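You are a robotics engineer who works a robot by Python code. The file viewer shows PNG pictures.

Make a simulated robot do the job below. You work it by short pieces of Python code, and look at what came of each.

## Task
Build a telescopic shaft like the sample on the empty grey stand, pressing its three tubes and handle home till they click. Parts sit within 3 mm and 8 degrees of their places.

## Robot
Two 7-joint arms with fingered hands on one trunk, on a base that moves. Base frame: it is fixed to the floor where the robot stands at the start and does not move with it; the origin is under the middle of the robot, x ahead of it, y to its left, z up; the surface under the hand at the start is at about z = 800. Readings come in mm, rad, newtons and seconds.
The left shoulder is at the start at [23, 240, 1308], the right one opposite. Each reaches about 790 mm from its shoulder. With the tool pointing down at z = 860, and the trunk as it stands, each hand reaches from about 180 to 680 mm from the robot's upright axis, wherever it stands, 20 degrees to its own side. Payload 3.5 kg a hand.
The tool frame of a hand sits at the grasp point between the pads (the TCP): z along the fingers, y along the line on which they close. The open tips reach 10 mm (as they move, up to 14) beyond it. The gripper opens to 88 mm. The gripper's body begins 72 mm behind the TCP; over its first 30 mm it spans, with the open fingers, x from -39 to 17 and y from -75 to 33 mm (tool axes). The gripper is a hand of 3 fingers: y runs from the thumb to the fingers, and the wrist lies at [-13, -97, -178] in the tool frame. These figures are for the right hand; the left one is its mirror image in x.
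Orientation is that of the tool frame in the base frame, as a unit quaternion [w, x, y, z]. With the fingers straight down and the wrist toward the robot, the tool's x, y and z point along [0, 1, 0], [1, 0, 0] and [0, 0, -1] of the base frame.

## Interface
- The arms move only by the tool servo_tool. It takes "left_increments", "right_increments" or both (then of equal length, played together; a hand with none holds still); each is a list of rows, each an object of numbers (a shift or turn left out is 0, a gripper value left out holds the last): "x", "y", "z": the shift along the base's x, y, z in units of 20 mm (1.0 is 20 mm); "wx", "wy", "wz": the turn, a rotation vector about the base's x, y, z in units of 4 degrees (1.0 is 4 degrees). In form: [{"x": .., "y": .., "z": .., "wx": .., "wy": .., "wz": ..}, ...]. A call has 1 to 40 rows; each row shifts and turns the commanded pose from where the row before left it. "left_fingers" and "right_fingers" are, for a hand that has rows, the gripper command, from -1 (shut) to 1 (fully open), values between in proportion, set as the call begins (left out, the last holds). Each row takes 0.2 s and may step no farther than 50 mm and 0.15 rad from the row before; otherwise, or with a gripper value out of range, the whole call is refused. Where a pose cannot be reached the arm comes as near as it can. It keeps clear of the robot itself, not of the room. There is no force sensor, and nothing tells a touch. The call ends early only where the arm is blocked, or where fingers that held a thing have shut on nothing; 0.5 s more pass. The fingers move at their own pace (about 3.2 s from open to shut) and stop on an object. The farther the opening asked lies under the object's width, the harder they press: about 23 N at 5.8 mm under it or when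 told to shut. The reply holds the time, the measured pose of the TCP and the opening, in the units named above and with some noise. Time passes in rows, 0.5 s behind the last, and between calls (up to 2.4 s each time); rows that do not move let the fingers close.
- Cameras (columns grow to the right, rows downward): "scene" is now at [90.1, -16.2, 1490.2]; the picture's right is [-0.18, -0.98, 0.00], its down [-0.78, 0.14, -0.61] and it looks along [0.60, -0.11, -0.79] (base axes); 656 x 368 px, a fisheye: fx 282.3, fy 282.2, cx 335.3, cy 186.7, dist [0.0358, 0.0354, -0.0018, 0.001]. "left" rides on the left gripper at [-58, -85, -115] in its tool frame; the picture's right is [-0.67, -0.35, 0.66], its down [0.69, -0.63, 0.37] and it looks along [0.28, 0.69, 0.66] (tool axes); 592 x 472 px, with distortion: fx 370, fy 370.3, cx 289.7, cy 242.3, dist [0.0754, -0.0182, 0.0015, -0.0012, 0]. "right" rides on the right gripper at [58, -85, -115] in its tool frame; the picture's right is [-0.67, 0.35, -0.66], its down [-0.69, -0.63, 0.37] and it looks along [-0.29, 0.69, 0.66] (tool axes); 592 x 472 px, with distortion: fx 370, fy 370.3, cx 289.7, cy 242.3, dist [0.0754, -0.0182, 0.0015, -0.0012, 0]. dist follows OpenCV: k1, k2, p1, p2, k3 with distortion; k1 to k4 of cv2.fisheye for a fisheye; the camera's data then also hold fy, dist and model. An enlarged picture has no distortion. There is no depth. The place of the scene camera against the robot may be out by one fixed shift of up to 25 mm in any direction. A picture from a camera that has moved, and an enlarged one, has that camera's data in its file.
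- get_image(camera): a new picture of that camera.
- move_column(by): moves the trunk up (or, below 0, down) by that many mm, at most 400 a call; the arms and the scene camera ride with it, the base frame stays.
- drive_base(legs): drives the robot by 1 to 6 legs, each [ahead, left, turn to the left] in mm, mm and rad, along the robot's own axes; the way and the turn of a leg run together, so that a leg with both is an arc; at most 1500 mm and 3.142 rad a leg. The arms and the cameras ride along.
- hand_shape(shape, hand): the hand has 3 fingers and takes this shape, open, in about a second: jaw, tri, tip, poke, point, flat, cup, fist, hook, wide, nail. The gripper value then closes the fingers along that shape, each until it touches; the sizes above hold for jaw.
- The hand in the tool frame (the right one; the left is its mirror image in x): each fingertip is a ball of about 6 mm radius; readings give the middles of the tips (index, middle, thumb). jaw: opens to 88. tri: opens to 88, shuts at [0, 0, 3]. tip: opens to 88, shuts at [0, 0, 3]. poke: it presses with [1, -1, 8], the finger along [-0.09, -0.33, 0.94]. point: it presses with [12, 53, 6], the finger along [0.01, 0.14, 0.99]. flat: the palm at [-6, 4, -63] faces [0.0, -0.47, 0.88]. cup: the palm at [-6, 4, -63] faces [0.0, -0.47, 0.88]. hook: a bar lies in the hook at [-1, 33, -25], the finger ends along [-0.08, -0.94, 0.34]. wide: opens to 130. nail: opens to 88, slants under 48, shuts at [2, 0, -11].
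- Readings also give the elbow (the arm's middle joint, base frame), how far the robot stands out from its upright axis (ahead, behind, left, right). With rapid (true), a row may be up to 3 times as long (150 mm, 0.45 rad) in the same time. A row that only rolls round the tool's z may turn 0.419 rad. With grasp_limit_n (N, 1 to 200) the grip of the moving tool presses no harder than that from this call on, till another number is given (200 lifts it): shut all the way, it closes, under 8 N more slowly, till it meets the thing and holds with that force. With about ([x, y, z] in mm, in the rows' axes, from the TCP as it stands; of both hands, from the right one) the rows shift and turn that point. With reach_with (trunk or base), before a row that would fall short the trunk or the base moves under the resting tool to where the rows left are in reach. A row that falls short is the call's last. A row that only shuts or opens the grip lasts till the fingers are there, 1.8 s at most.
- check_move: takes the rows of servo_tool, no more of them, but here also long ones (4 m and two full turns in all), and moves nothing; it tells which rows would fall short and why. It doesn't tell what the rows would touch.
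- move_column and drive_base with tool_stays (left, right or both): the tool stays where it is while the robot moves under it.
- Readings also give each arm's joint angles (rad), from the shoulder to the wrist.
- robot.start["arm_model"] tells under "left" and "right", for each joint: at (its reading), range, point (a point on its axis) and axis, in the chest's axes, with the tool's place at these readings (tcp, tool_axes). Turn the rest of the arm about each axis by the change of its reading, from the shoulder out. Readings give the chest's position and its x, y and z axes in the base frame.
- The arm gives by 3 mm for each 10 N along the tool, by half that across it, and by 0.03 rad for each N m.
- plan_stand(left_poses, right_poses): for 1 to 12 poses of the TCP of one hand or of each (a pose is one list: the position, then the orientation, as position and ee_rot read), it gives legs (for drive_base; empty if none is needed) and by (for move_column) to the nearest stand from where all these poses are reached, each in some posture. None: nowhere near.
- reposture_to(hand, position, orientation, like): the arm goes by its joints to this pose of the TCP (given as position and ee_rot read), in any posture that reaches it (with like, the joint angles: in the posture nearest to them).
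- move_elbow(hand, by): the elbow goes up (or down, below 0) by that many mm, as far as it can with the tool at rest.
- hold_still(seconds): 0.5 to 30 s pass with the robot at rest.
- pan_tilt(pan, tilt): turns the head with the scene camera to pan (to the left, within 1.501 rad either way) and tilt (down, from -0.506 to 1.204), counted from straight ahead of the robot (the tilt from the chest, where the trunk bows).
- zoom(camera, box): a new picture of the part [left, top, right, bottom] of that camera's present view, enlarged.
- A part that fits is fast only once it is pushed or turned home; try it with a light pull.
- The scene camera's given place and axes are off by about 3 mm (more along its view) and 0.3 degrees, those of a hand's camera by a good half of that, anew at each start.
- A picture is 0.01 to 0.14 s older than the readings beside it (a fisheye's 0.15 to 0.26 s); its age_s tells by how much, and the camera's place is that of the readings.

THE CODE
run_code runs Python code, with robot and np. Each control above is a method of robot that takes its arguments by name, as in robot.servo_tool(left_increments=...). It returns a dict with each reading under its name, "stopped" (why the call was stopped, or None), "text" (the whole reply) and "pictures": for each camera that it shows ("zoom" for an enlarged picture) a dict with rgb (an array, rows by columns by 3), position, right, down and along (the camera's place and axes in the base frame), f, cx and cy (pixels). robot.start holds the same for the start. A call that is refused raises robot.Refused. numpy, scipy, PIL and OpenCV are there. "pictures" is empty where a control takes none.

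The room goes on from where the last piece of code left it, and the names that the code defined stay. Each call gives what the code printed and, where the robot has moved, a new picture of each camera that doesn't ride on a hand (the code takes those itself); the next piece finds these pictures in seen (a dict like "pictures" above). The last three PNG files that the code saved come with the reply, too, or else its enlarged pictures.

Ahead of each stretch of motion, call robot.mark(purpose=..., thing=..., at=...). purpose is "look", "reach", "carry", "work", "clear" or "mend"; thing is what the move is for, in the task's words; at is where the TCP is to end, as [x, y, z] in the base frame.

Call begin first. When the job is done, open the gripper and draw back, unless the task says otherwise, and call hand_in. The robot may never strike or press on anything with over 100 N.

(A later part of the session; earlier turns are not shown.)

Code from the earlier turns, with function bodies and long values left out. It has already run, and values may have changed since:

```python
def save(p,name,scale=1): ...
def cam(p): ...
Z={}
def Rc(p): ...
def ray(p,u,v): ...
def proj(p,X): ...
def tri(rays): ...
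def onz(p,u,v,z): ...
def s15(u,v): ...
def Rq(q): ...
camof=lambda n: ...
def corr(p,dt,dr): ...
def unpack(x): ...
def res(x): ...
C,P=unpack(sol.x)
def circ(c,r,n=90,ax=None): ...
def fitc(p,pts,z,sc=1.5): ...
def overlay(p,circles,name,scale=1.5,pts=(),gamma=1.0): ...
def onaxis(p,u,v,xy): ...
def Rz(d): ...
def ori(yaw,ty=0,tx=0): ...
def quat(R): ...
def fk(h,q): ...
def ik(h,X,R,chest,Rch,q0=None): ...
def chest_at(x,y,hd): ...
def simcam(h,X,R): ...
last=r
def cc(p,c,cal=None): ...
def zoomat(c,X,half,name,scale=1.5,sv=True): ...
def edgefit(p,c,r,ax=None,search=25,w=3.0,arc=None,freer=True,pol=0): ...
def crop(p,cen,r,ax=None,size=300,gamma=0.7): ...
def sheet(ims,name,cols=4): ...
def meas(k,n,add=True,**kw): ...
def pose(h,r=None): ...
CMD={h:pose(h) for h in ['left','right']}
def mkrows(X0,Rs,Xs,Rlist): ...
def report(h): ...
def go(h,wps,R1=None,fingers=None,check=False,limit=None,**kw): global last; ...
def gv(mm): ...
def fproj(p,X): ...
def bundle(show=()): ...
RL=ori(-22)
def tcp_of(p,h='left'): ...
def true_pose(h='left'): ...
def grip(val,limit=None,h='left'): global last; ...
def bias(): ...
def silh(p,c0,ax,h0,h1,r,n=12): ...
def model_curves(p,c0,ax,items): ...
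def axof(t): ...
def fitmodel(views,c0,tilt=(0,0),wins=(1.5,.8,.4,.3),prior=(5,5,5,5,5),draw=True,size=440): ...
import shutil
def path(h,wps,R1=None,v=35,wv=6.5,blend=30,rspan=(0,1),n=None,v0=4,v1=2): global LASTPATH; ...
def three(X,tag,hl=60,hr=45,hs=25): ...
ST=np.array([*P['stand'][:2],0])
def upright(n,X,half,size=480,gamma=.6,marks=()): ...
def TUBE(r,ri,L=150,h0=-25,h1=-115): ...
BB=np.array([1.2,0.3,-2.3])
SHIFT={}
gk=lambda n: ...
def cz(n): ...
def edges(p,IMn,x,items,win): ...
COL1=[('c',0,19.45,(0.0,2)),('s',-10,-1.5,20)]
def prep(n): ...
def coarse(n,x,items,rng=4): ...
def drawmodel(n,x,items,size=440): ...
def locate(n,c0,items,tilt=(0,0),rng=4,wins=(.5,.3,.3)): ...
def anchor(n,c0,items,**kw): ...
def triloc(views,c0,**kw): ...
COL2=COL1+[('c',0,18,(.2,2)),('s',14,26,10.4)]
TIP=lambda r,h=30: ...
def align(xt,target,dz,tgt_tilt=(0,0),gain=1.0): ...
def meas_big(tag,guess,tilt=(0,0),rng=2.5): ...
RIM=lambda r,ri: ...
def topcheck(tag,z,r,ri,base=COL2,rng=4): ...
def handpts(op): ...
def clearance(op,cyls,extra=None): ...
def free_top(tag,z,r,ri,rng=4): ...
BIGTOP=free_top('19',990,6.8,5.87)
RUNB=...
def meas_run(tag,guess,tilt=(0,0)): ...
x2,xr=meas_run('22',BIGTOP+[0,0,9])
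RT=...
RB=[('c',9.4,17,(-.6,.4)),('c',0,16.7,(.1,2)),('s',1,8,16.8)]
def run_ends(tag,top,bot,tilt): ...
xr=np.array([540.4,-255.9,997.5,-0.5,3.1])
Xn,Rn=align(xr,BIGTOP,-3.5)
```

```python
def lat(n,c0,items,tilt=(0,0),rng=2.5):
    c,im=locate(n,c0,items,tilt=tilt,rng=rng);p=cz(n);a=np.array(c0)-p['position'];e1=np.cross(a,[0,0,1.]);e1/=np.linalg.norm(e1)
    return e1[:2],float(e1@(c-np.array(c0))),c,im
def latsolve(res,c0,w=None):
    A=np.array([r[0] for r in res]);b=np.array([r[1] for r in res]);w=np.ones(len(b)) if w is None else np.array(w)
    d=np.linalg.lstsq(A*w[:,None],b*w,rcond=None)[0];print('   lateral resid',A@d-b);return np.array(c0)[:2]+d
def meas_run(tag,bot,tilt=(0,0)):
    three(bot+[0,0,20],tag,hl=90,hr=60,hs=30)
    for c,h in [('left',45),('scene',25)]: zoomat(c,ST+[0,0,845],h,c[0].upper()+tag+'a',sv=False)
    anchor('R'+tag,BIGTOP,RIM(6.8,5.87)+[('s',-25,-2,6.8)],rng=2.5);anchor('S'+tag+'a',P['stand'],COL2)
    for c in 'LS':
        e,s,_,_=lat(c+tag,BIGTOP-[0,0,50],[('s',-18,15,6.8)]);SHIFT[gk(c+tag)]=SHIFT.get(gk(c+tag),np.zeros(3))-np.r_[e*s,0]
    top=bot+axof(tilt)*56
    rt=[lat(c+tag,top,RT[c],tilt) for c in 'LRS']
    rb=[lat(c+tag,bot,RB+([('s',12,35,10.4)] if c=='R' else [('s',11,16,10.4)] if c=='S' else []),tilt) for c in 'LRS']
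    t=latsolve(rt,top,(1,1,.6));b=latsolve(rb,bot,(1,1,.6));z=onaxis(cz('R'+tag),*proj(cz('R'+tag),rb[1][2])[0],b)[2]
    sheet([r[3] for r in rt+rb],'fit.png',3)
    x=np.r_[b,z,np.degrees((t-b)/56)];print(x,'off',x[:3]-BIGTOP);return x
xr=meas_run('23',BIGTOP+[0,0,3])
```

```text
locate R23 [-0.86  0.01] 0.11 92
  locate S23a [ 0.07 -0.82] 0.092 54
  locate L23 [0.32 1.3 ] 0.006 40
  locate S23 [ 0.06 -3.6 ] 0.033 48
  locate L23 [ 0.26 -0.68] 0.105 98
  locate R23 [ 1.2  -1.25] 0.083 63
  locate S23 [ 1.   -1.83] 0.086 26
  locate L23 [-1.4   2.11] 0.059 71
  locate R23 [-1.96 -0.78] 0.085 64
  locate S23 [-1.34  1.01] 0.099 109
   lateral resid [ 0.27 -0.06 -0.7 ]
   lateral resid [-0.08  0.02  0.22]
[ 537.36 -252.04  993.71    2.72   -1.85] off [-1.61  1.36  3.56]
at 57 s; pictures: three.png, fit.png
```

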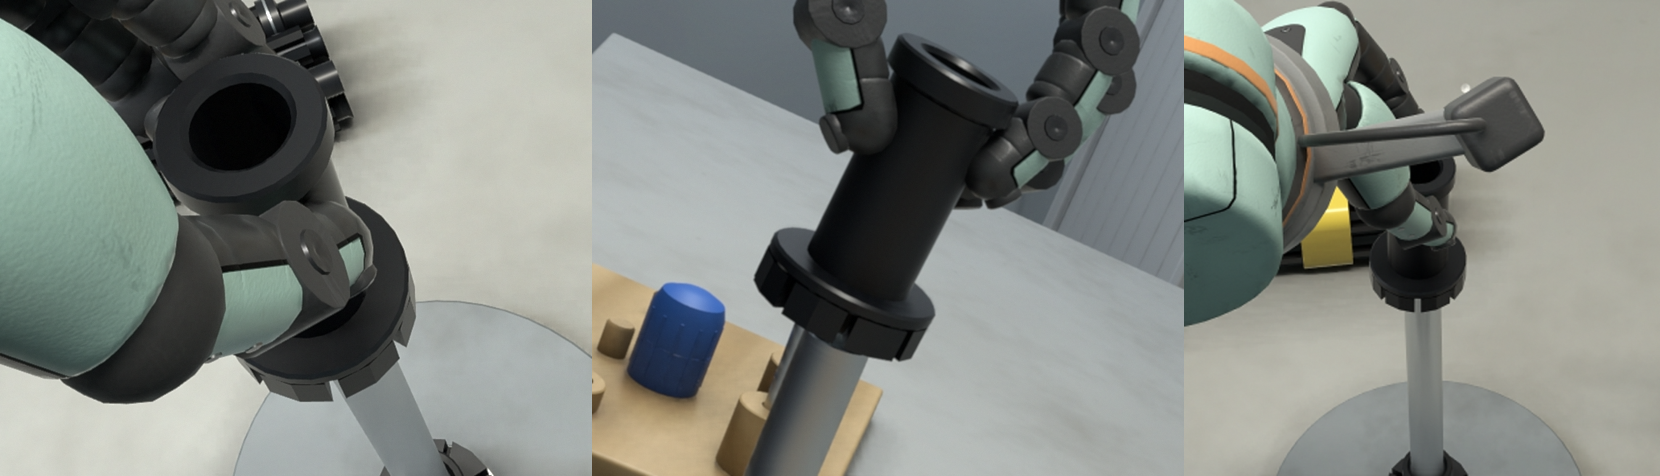

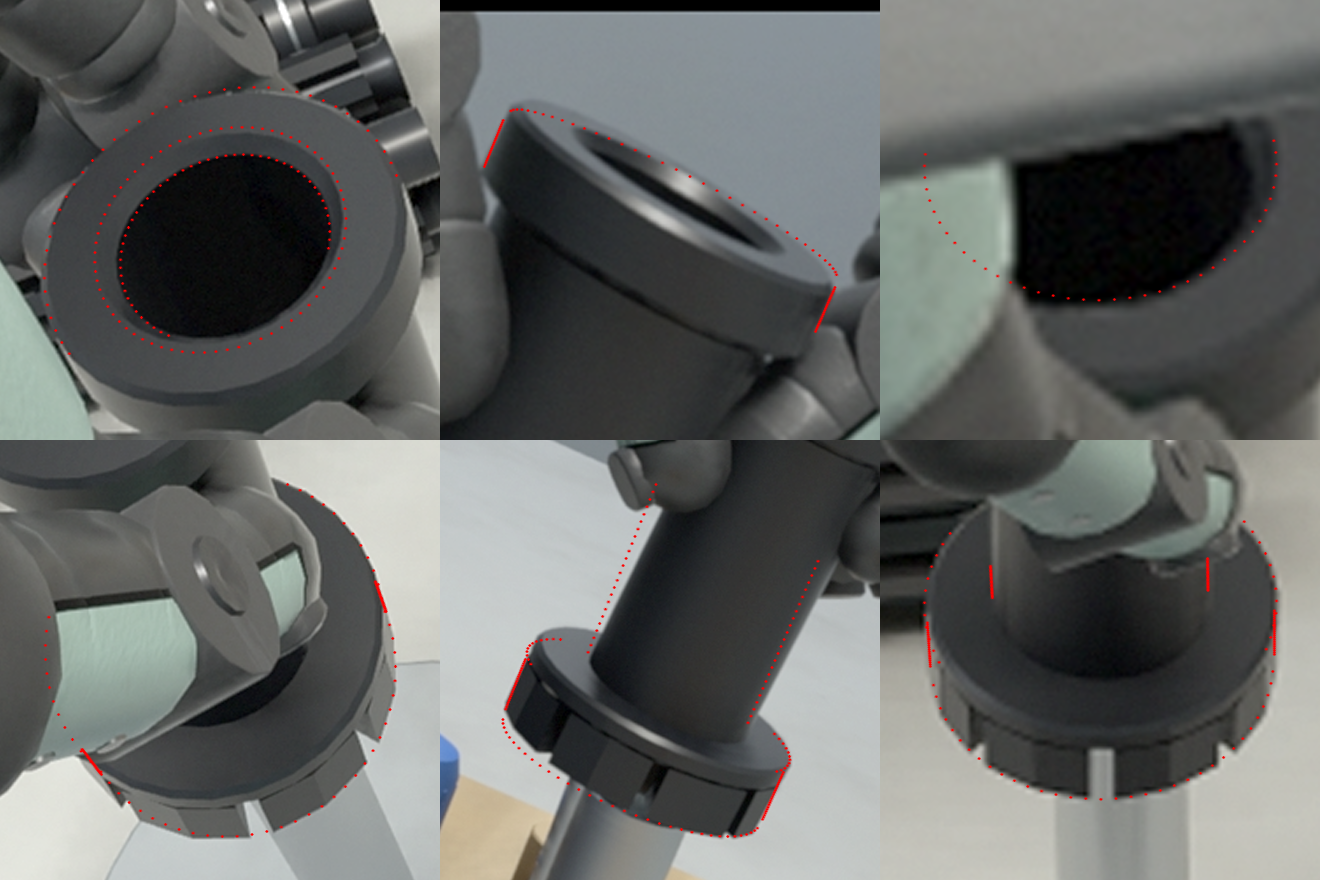

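```python
xr=meas_run('23',xr[:3],tuple(xr[3:]))
print(tcp_of(Z['L23'])[0],Z['L23']['age_s'],Z['R23']['age_s'],Z['S23']['age_s'])
```

```text
locate R23 [-0.84 -0.07] 0.1 83
  locate S23a [ 0.03 -0.82] 0.108 58
  locate L23 [0.01 1.3 ] 0.005 40
  locate S23 [ 0.13 -3.6 ] 0.031 48
  locate L23 [-0.19  0.11] 0.085 102
  locate R23 [ 0.28 -0.38] 0.026 52
  locate S23 [ 0.38 -0.45] 0.043 18
  locate L23 [-0.26  1.22] 0.072 64
  locate R23 [-0.19 -0.65] 0.097 125
  locate S23 [-0.46  0.27] 0.052 109
   lateral resid [ 0.17 -0.04 -0.45]
   lateral resid [-0.06  0.01  0.16]
[ 537.28 -251.72  994.31    3.08   -2.13] off [-1.69  1.67  4.16]
[ 538.16 -254.47 1035.74] 0.051 0.029 0.194
at 57 s; pictures: three.png, fit.png
```

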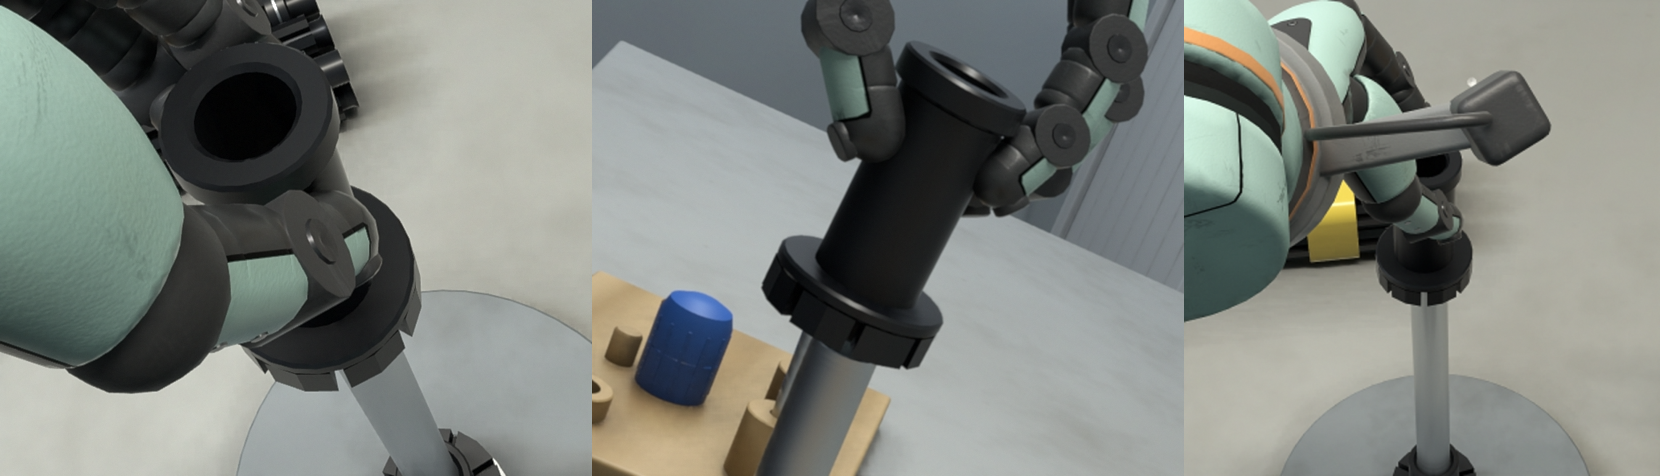

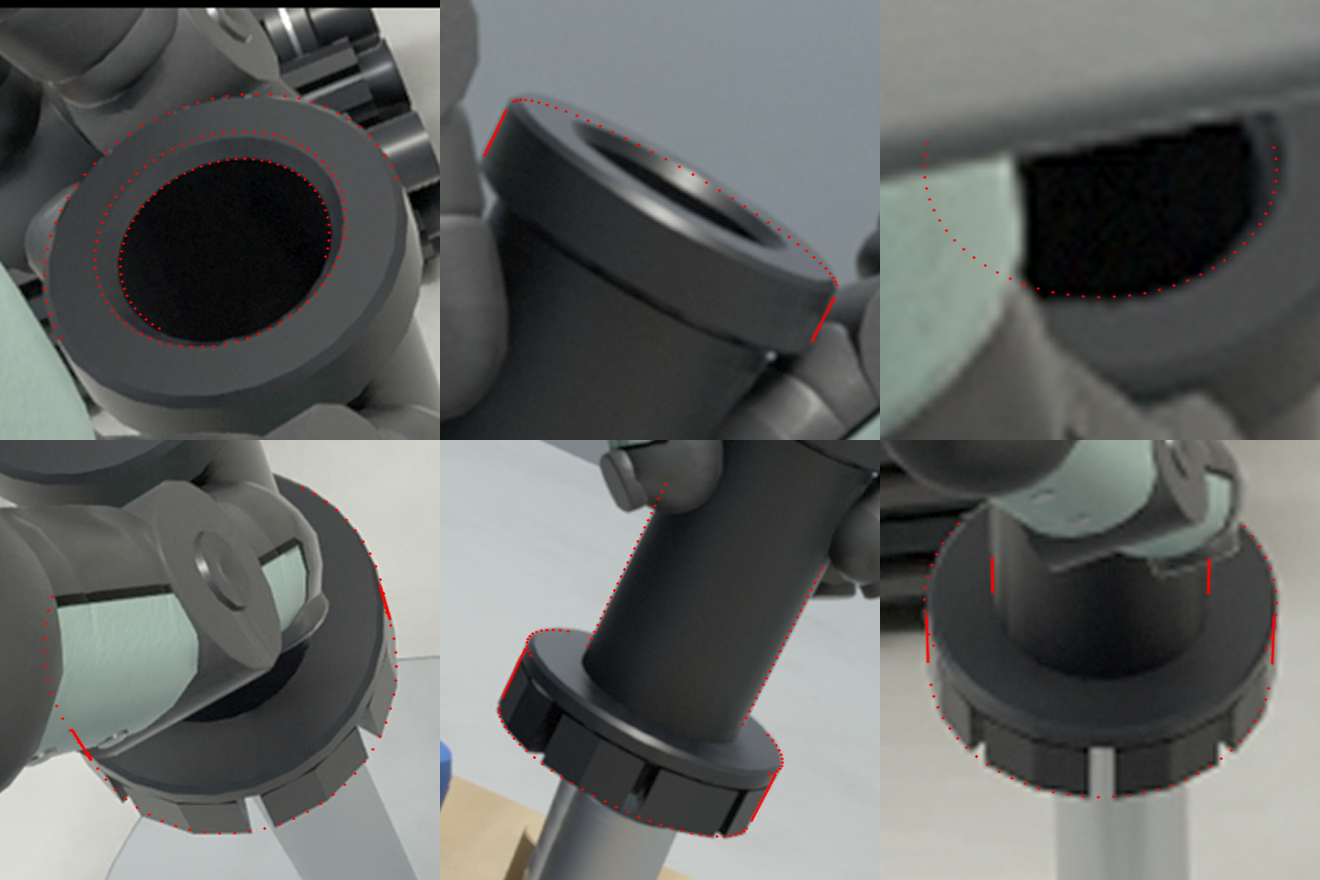

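```python
Xn,Rn=align(xr,BIGTOP,-2.5,gain=0.9);print(Xn-CMD['left'][0])
go('left',[Xn],Rn,n=2);print(last['left_fingertips'])
xr=meas_run('24',BIGTOP+[0,0,1.7])
```

```text
[-0.31 -0.29 -2.44]
t=57.6 stop=None pos=[ 537.7 -254.9 1032.9] err=[-0.62  0.43  1.94] rot_err=[-0.05  0.2   0.1 ] grip=15.4
[[-5.7, 12.5, 2.8], [9.0, 13.6, 2.7], [-0.1, -14.1, 1.6]]
  locate R24 [-0.87  3.02] 0.123 72
  locate S24a [-0.18 -0.75] 0.125 60
  locate L24 [-0.82  0.89] 0.002 47
  locate S24 [ 0.15 -3.6 ] 0.05 48
  locate L24 [-0.31  1.89] 0.044 103
  locate R24 [-0.87 -0.57] 0.057 49
  locate S24 [-0.52 -2.66] 0.054 11
  locate L24 [-0.14  1.4 ] 0.056 66
  locate R24 [ 0.04 -2.07] 0.048 88
  locate S24 [0.03 1.12] 0.073 100
   lateral resid [-0.1   0.02  0.25]
   lateral resid [ 0.05 -0.01 -0.13]
[ 539.03 -253.31  994.     -0.86    0.3 ] off [0.06 0.09 3.85]
at 58 s; pictures: scene, three.png, fit.png
```

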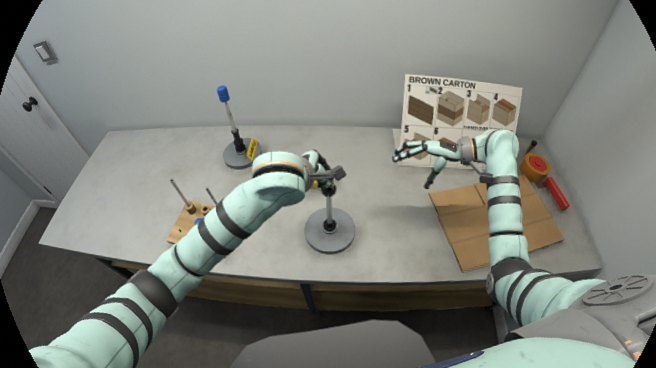

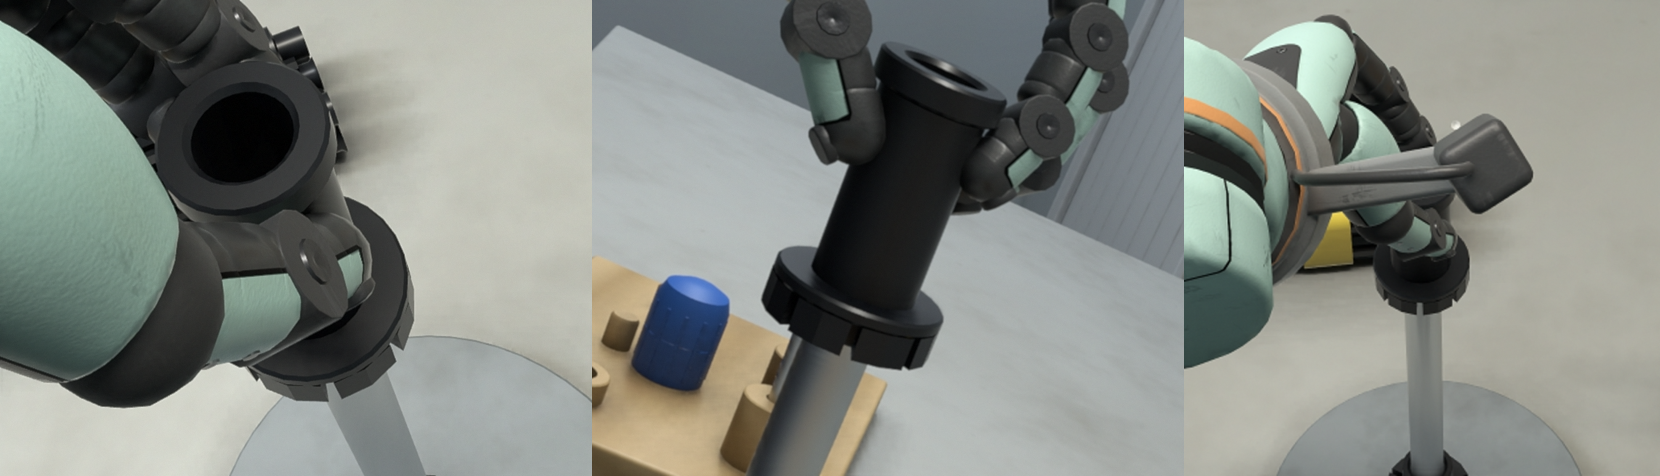

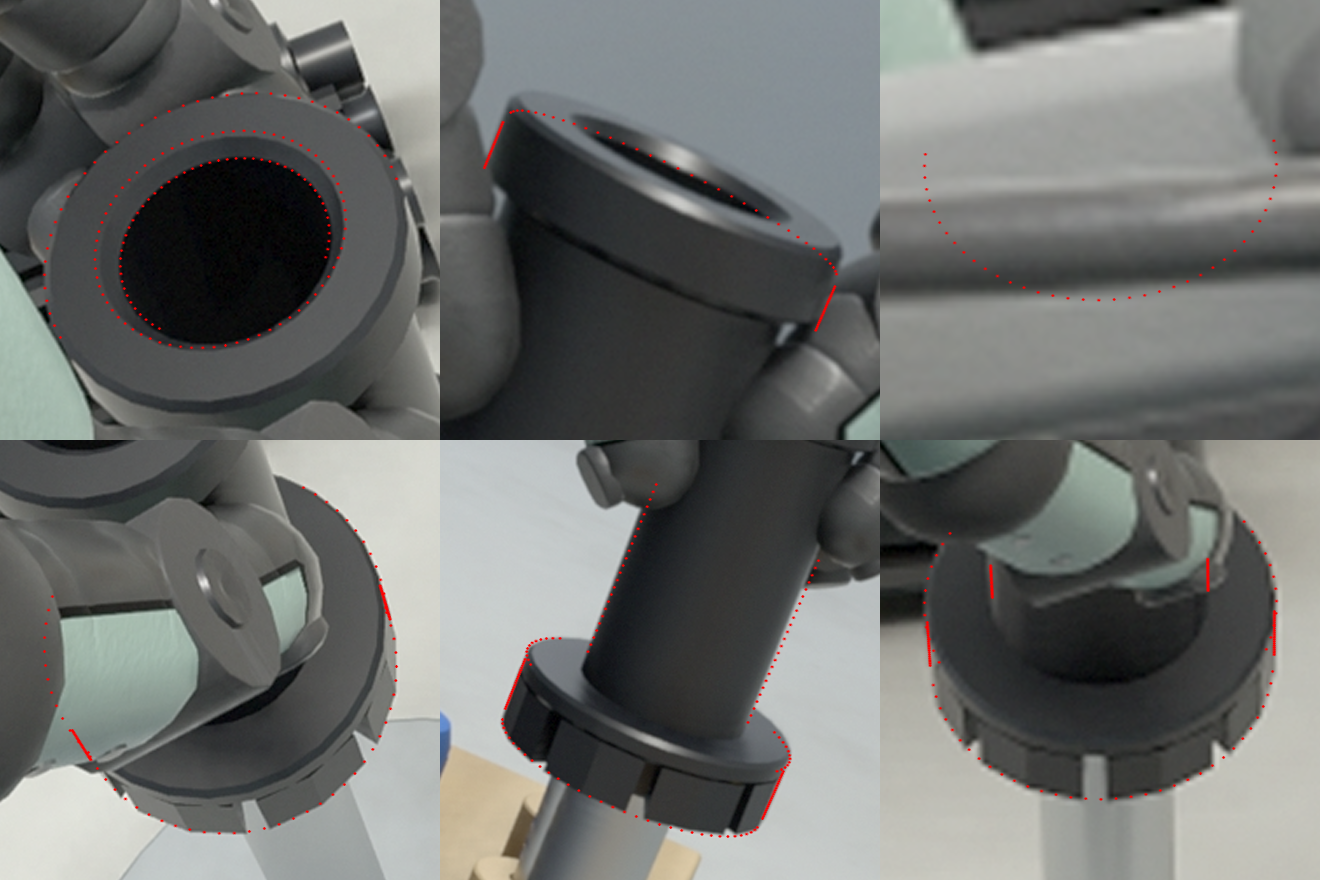

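```python
X0=CMD['left'][0]
go('left',[X0+[0.3,0,-22]],v=7,v0=2,v1=6);print(last['left_fingertips'])
X,R=true_pose();print(X)
three(BIGTOP+[0,0,0],'25',hl=90,hr=60,hs=30)
```

```text
t=59.0 stop=None pos=[ 537.2 -253.5 1010.7] err=[-1.42  1.83  1.74] rot_err=[0.03 0.28 0.08] grip=15.4
[[-5.7, 12.5, 2.8], [9.0, 13.6, 2.7], [-0.1, -14.1, 1.6]]
[ 538.3  -254.88 1012.3 ]
at 59 s; pictures: scene, three.png
```

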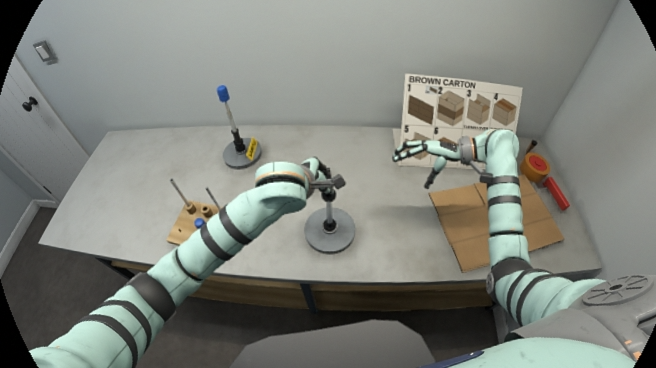

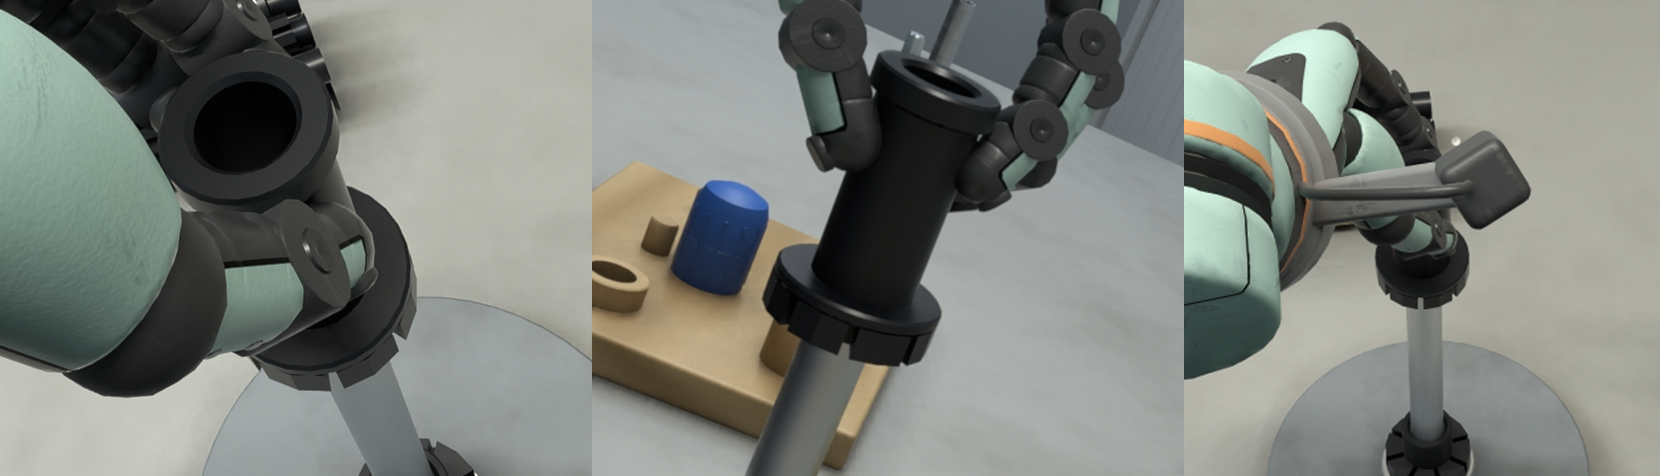

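```python
X0=CMD['left'][0]
go('left',[X0+[0.3,0,-109.5]],v=16,v0=6,v1=2);print(last['left_fingertips'])
X,R=true_pose();print(X)
three(ST+[0,0,915],'26',hl=190,hr=110,hs=40)
zoomat('right',ST+[0,0,865],50,'R26a',sv=False);anchor('R26a',P['stand'],COL1+[('c',0,18,(.2,2))])
c,im=locate('R26a',ST+[0,0,860],RB+[('s',12,35,10.4)]);print(onaxis(cz('R26a'),*proj(cz('R26a'),c)[0],ST[:2]));save(Z['R26a'],'R26a.png',1.3)
```

```text
t=61.3 stop=None pos=[ 537.3 -254.2  901.2] err=[-1.62  1.13  1.74] rot_err=[0.03 0.28 0.08] grip=15.4
[[-5.7, 12.5, 2.8], [9.0, 13.6, 2.7], [-0.1, -14.1, 1.6]]
[ 538.06 -254.12  902.43]
  locate R26a [-1.13  1.46] 0.049 94
  locate R26a [ 0.48 -1.4 ] 0.071 102
[ 539.26 -253.28  861.75]
at 61 s; pictures: scene, three.png, R26a.png
```

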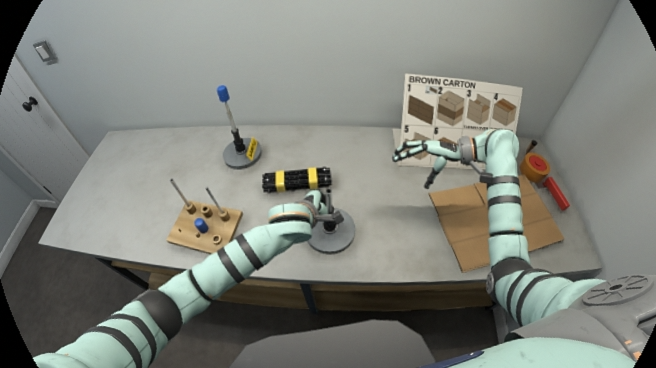

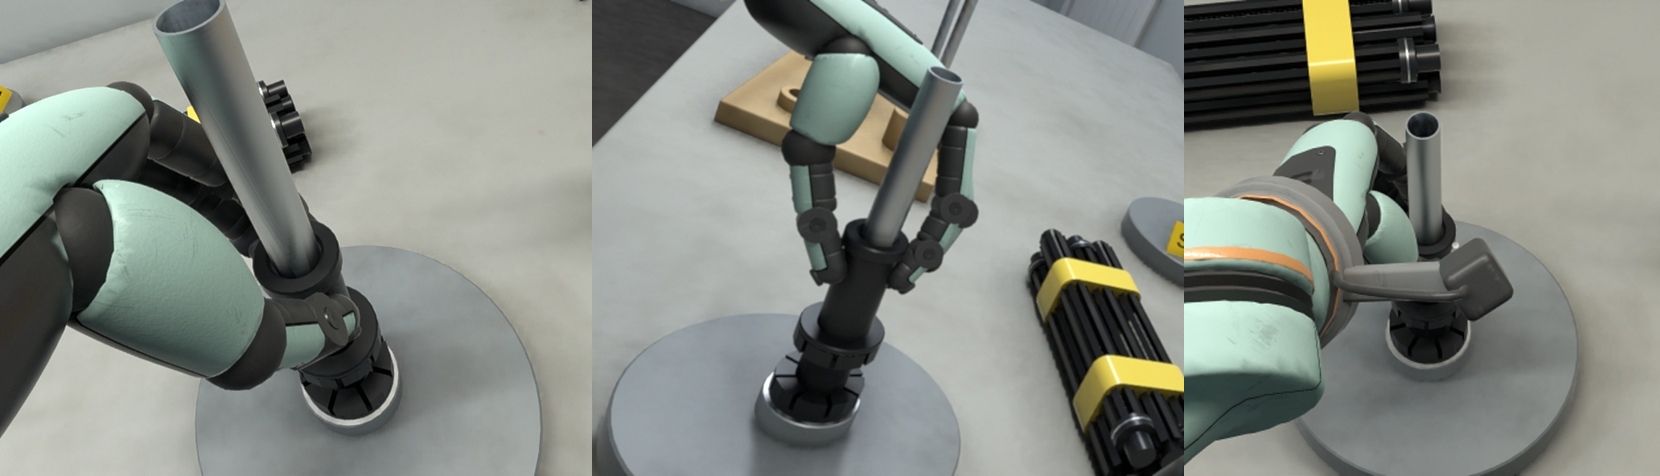

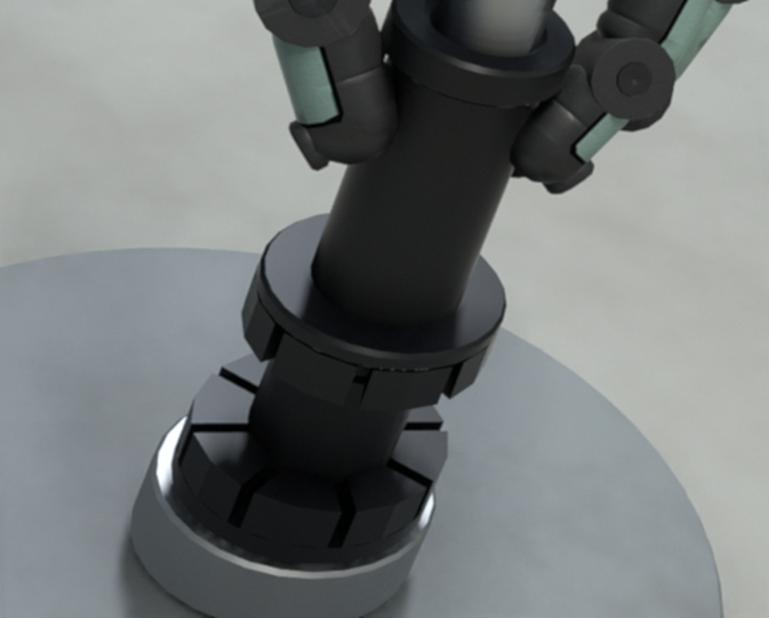

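```python
X0=CMD['left'][0]
robot.mark(purpose='clear',thing='black runner sleeve',at=(pose('left')[0]+[3,58,55]).round(1).tolist())
grip(gv(36))
go('left',[X0+[3,58,55]],v=25,v0=6,v1=12,fingers=gv(60))
robot.mark(purpose='reach',thing='middle tube',at=[664.4,153.4,960])
last=robot.hand_shape(shape='tip',hand='left');print(last['text']);report('left')
r=robot.get_image(camera='left');save(r['pictures']['left'],'left.png')
zoomat('right',pose('left')[0]+[0,-20,-10],130,'R27')
```

```text
t=62.7 stop=None pos=[ 537.3 -254.   901.4] err=[-1.62  1.33  1.94] rot_err=[0.11 0.21 0.1 ] grip=35.8
[[-5.2, 23.1, 2.6], [9.4, 23.5, 3.2], [-0.1, -24.3, 1.3]]
t=64.4 stop=None pos=[ 540.5 -196.7  957.4] err=[-1.42  0.63  2.94] rot_err=[0.11 0.21 0.1 ] grip=58.5
time_s: 65.3
left_position: [540.6, -196.8, 957.2]
left_ee_rot: [0.193, 0.669, 0.7, -0.158]
left_grip_width: 80.5
left_shape: tip
left_fingertips: [[0.6, 46.9, 2.9], [6.7, -3.8, -34.2], [-0.1, -50.3, 0.3]]
left_joint angles: [0.565, 0.431, -0.881, 1.784, 0.567, -1.241, 1.728]
left_elbow: [279.6, 139.9, 1079.1]
right_position: [536.1, -444.6, 1019.7]
right_ee_rot: [-0.099, 0.272, 0.912, 0.29]
right_grip_width: 87.6
right_shape: jaw
right_fingertips: [[4.7, 48.5, 1.1], [-8.5, 49.6, 2.7], [-0.7, -50.2, 0.5]]
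right_joint angles: [0.36, 0.34, 0.368, 1.459, 2.079, -2.016, -0.211]
right_elbow: [229.0, -532.3, 1052.7]
trunk travel left (down, up): [-380.0, 74.0]
robot x, y, heading: [77.4, -187.5, 0.004]
stands out: [516.0, 252.0, 397.0, 476.0]
chest position: [57.9, -189.7, 1305.5]
chest axes: [[0.9998, -0.0016, -0.018], [0.0016, 1.0, 0.0007], [0.018, -0.0007, 0.9998]]
head pan, tilt: [-0.18, 0.895]
t=65.3 stop=None pos=[ 540.6 -196.8  957.2] err=[-1.32  0.53  2.74] rot_err=[0.11 0.21 0.1 ] grip=80.5
at 66 s; pictures: scene, left.png, R27.png
```

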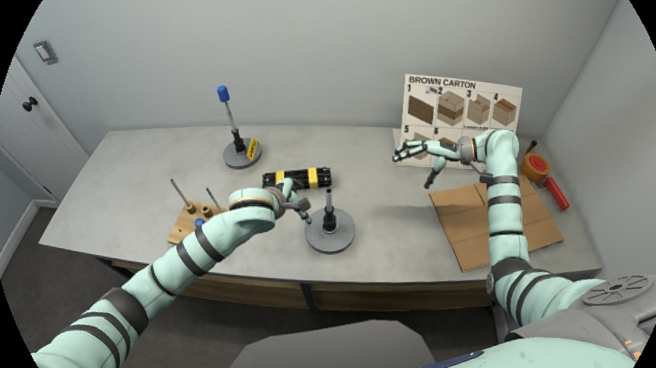

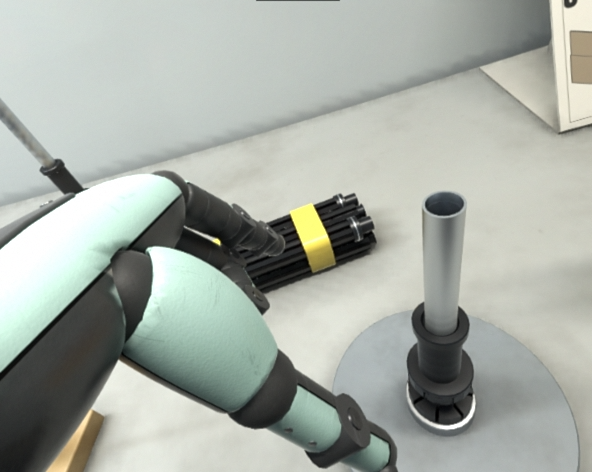

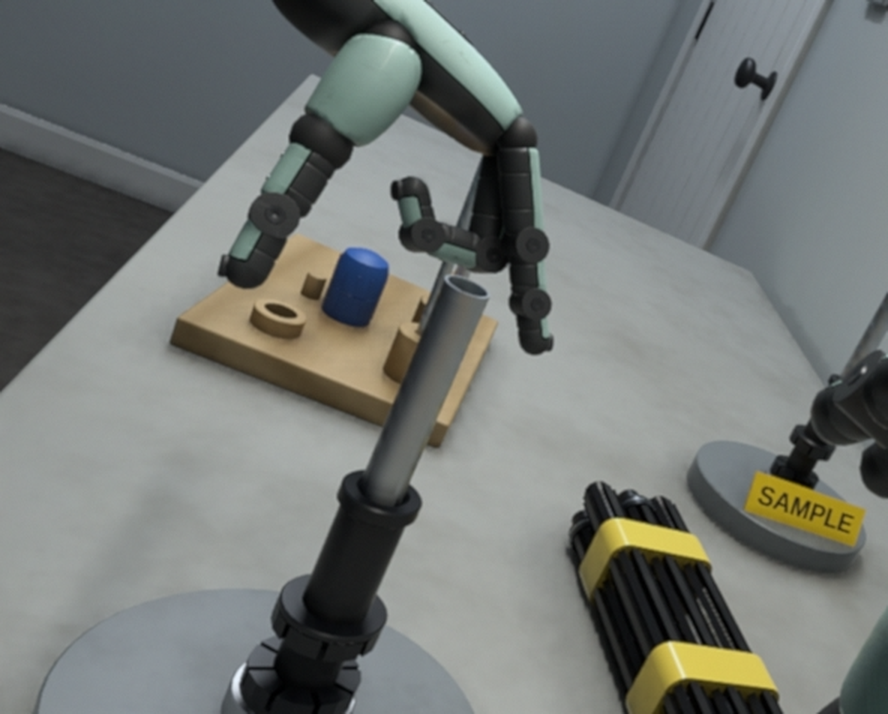

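```python
COL4=COL1+[('c',0,18,(.2,2)),('c',-12,20,(.2,2))]
def free_top3(tag,z,r,ri,rng=3,cams='LRS'):
    ims=[];v={}
    for c in cams:
        nm=dict(L='left',R='right',S='scene')[c]
        zoomat(nm,ST+[0,0,835],25 if c=='S' else 50,c+tag+'a',sv=False);ims.append(anchor(c+tag+'a',P['stand'],COL4,rng=3))
        zoomat(nm,ST+[0,0,z],25 if c=='S' else 45,c+tag+'t',sv=False);v[c+tag+'t']=RIM(r,ri)
    tp,i1=triloc(v,ST+[0,0,z],rng=rng);print('height',tp[2]-P['stand'][2]);sheet(ims+i1,'fit.png',len(cams));return tp
tp=free_top3('27',990,6.8,5.87)
Xg=np.array([*P['mid'][:2],962.])
wps=[[560,-40,1012],Xg+BB+[0,0,55],Xg+BB+[0,0,24]]
kw=dict(blend=[(80,80),(70,29)],v0=12,v1=3,v=40,rspan=(0,.8))
go('left',wps,RL,check=True,**kw)
cl=clearance(60,dict(thin=(P['thin'],3.7),shaft=(ST+[0,0,991],6.8)));print(cl)
assert min(cl.values())>10
go('left',wps,RL,fingers=gv(22),**kw);print(last['left_fingertips'],last['left_joint angles'])
```

```text
locate L27a [0.71 0.45] 0.06 92
  locate R27a [-1.14  0.46] 0.046 111
  locate S27a [ 0.18 -0.77] 0.089 71
  locate L27t [ 0.41 -0.28] 0.052 142
  locate R27t [ 0.48 -0.47] 0.051 117
  locate S27t [0.1  0.08] 0.086 92
tri [ 538.84 -253.39  990.31] [0.21 0.45 0.36]
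height 158.27226016616942
16 every row is in reach
left fingertips at the last pose, as now bent (base frame): [[708.0, 137.0, 983.0], [665.0, 162.0, 1025.0], [617.0, 174.0, 985.0]]
{'thin': 36.4, 'shaft': 47.4}
t=74.5 stop=None pos=[664.5 155.1 986.6] err=[-1.1   1.39  2.9 ] rot_err=[0.03 0.16 0.14] grip=23.9
[[0.6, 17.4, 2.9], [6.8, -2.7, -39.4], [0.4, -18.5, 2.8]] [0.806, 0.99, -0.82, 1.234, 1.56, -0.934, 0.152]
at 75 s; pictures: scene, fit.png
```

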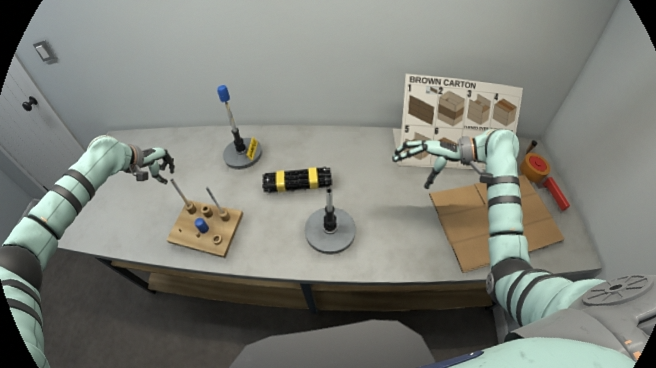

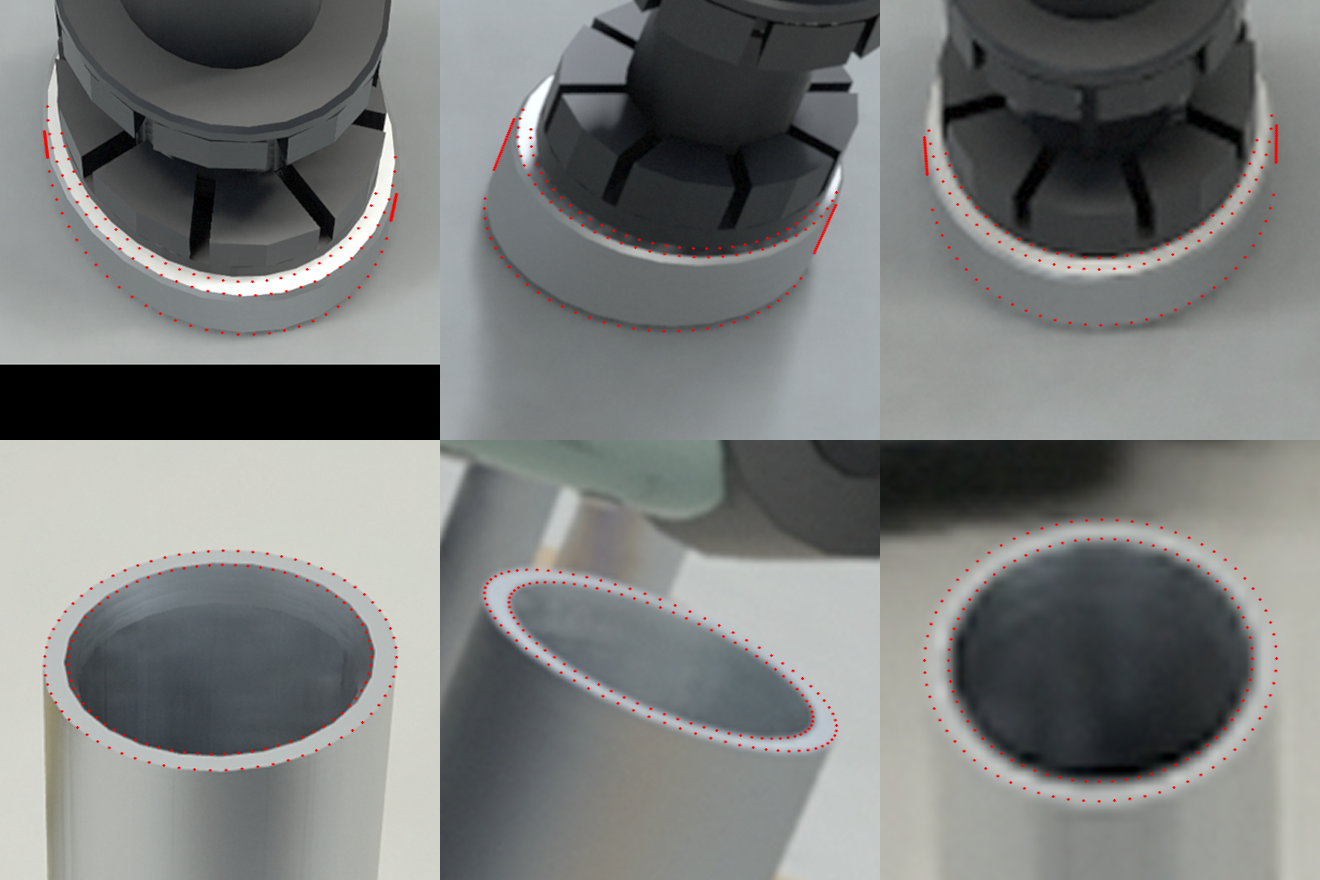

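```python
X,R=true_pose();print(X,Xg)
three(P['mid']+[0,0,10],'28',hl=60);im=meas('mid','L28',add=False,search=50)
cen=edgefit(cz('L28'),P['mid'],4.3,pol=1,w=2,search=50)[0];print(R.T@(cen-X))
print(edgefit(cz('S28'),P['mid'],4.3,pol=1,w=2,search=10))
T=[X+R@np.array(t) for t in last['left_fingertips']]
for n in ['L28','S28']:
    p=cz(n);overlay(p,[(t,6.0,t-p['position']) for t in T],n+'_o.png',gamma=.7,scale=1.3)
```

```text
[663.07 154.81 987.01] [664.4  153.41 962.  ]
mid L28 [661.6  154.2  970.23] 4.27 0.01
[-1.13 -1.11 16.77]
(array([664.24, 153.2 , 970.23]), 4.238314422748783, 0.031601058494179046)
at 75 s; pictures: three.png, L28_o.png, S28_o.png
```

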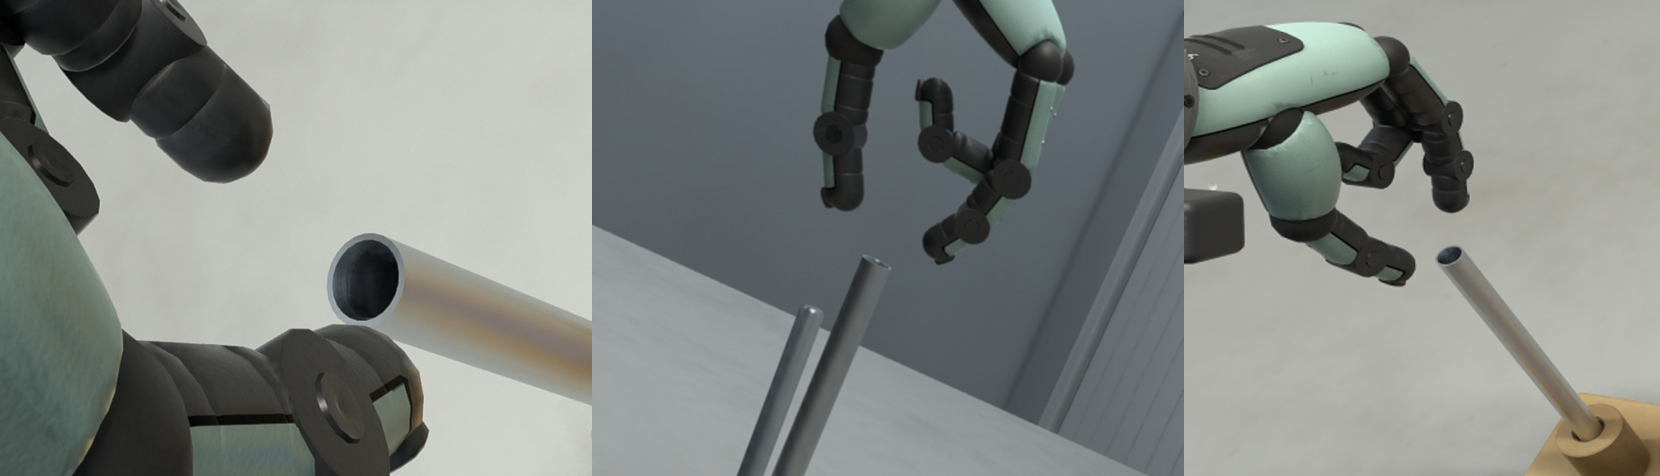

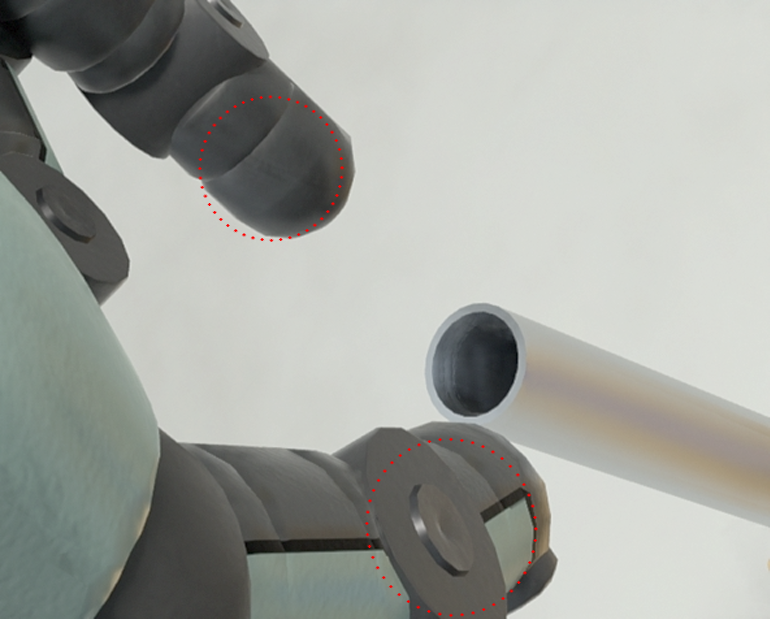

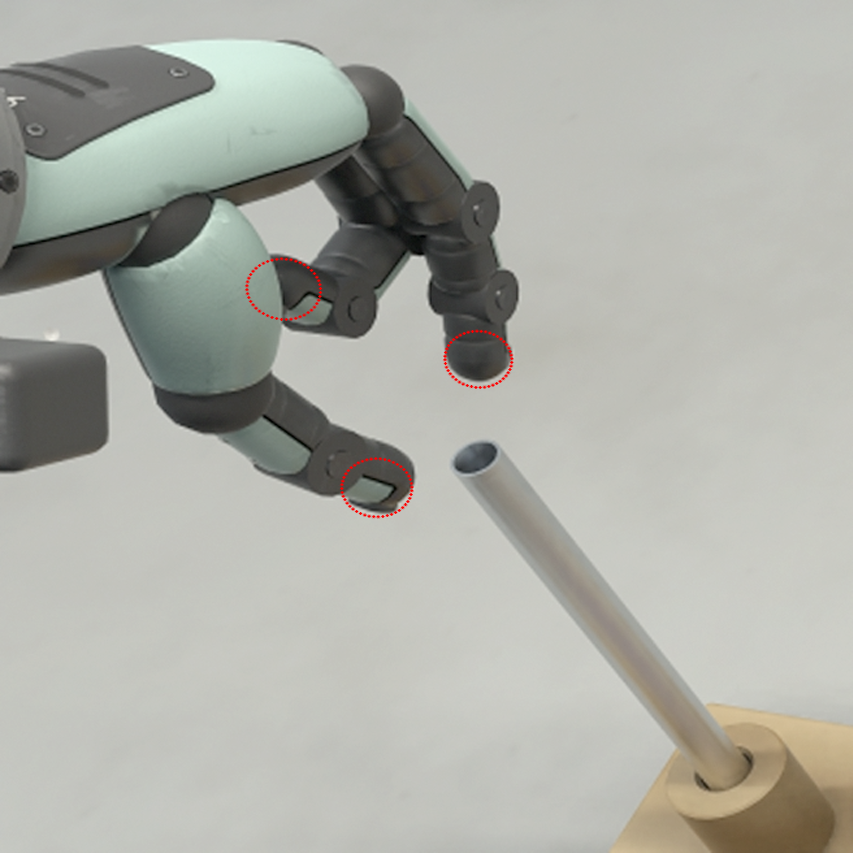

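```python
BIGTOP=np.array([538.9,-253.4,990.25])
X0=CMD['left'][0]
go('left',[X0+[-0.45,-1.1,-24.8]],v=8,v0=5,v1=2);print(last['left_fingertips'])
X,R=true_pose();print(X)
three(P['mid']+[0,0,-5],'29',hl=60,hr=36)
cen,rr,e=edgefit(cz('L29'),P['mid'],4.3,pol=1,w=2,search=60);o=cz('L29')['position'];print(rr,R.T@(cen-X),R.T@(o+(cen-o)*4.29/rr-X))
```

```text
t=75.8 stop=None pos=[665.1 154.3 960.6] err=[-0.05  1.69  1.7 ] rot_err=[0.03 0.16 0.14] grip=23.9
[[0.6, 17.4, 2.9], [6.8, -2.7, -39.4], [0.4, -18.5, 2.8]]
[662.9  154.46 962.21]
4.2788267163198865 [-0.13 -0.36 -8.03] [ 0.03 -0.14 -7.75]
at 76 s; pictures: scene, three.png
```

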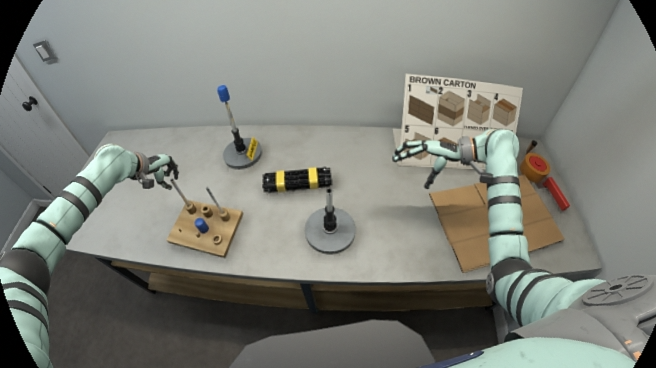

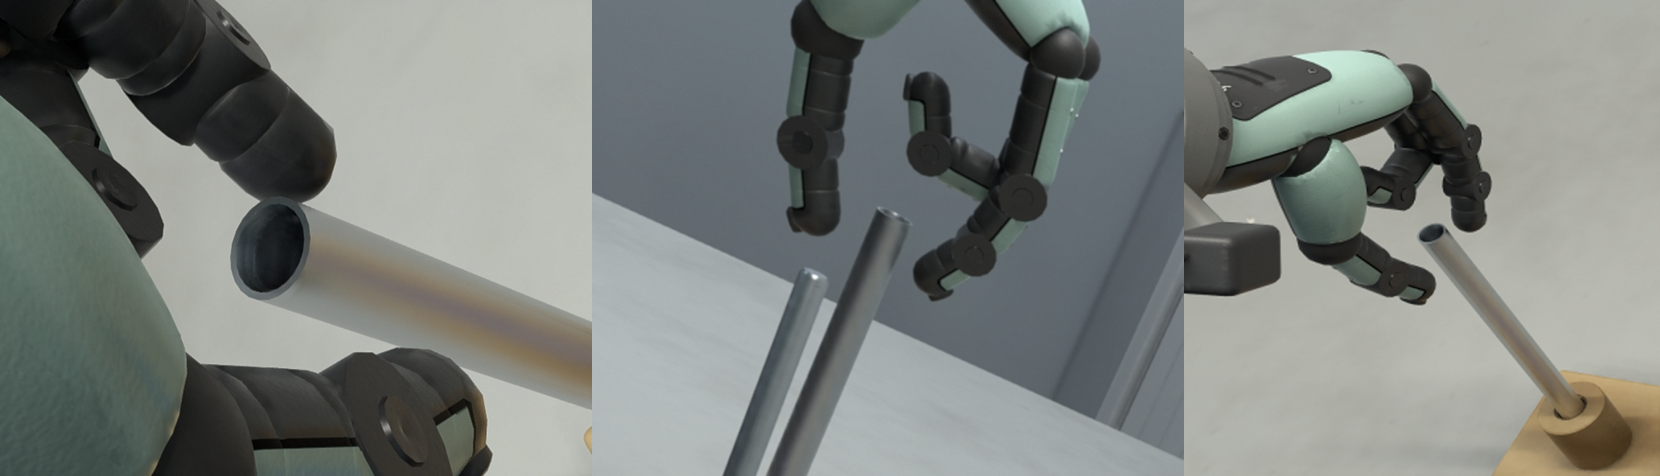

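```python
grip(-1,limit=10)
three(P['mid']+[0,0,-8],'30',hl=60,hr=36);shutil.copy('three.png','three0.png')
ft=np.array(last['left_fingertips']);print(np.linalg.norm(ft[0]-ft[2]))
if np.linalg.norm(ft[0]-ft[2])>15 and abs(ft[0,0]-ft[2,0])<4:
    robot.mark(purpose='carry',thing='middle tube',at=[539,-253,1018])
    X0=CMD['left'][0]
    go('left',[X0+[0,0,24]],v=8,v0=5,v1=5);print(last['left_fingertips'])
    three(P['mid']+[0,0,-40],'31',hl=120,hr=60,hs=40)
```

```text
t=77.5 stop=None pos=[665.2 153.8 960.9] err=[0.05 1.19 2.  ] rot_err=[0.03 0.16 0.14] grip=7.0
[[-2.3, 2.9, 2.3], [6.2, -3.4, -43.6], [-0.2, -5.8, 0.9]]
9.05869747811461
at 78 s; pictures: scene, three.png, three0.png
```

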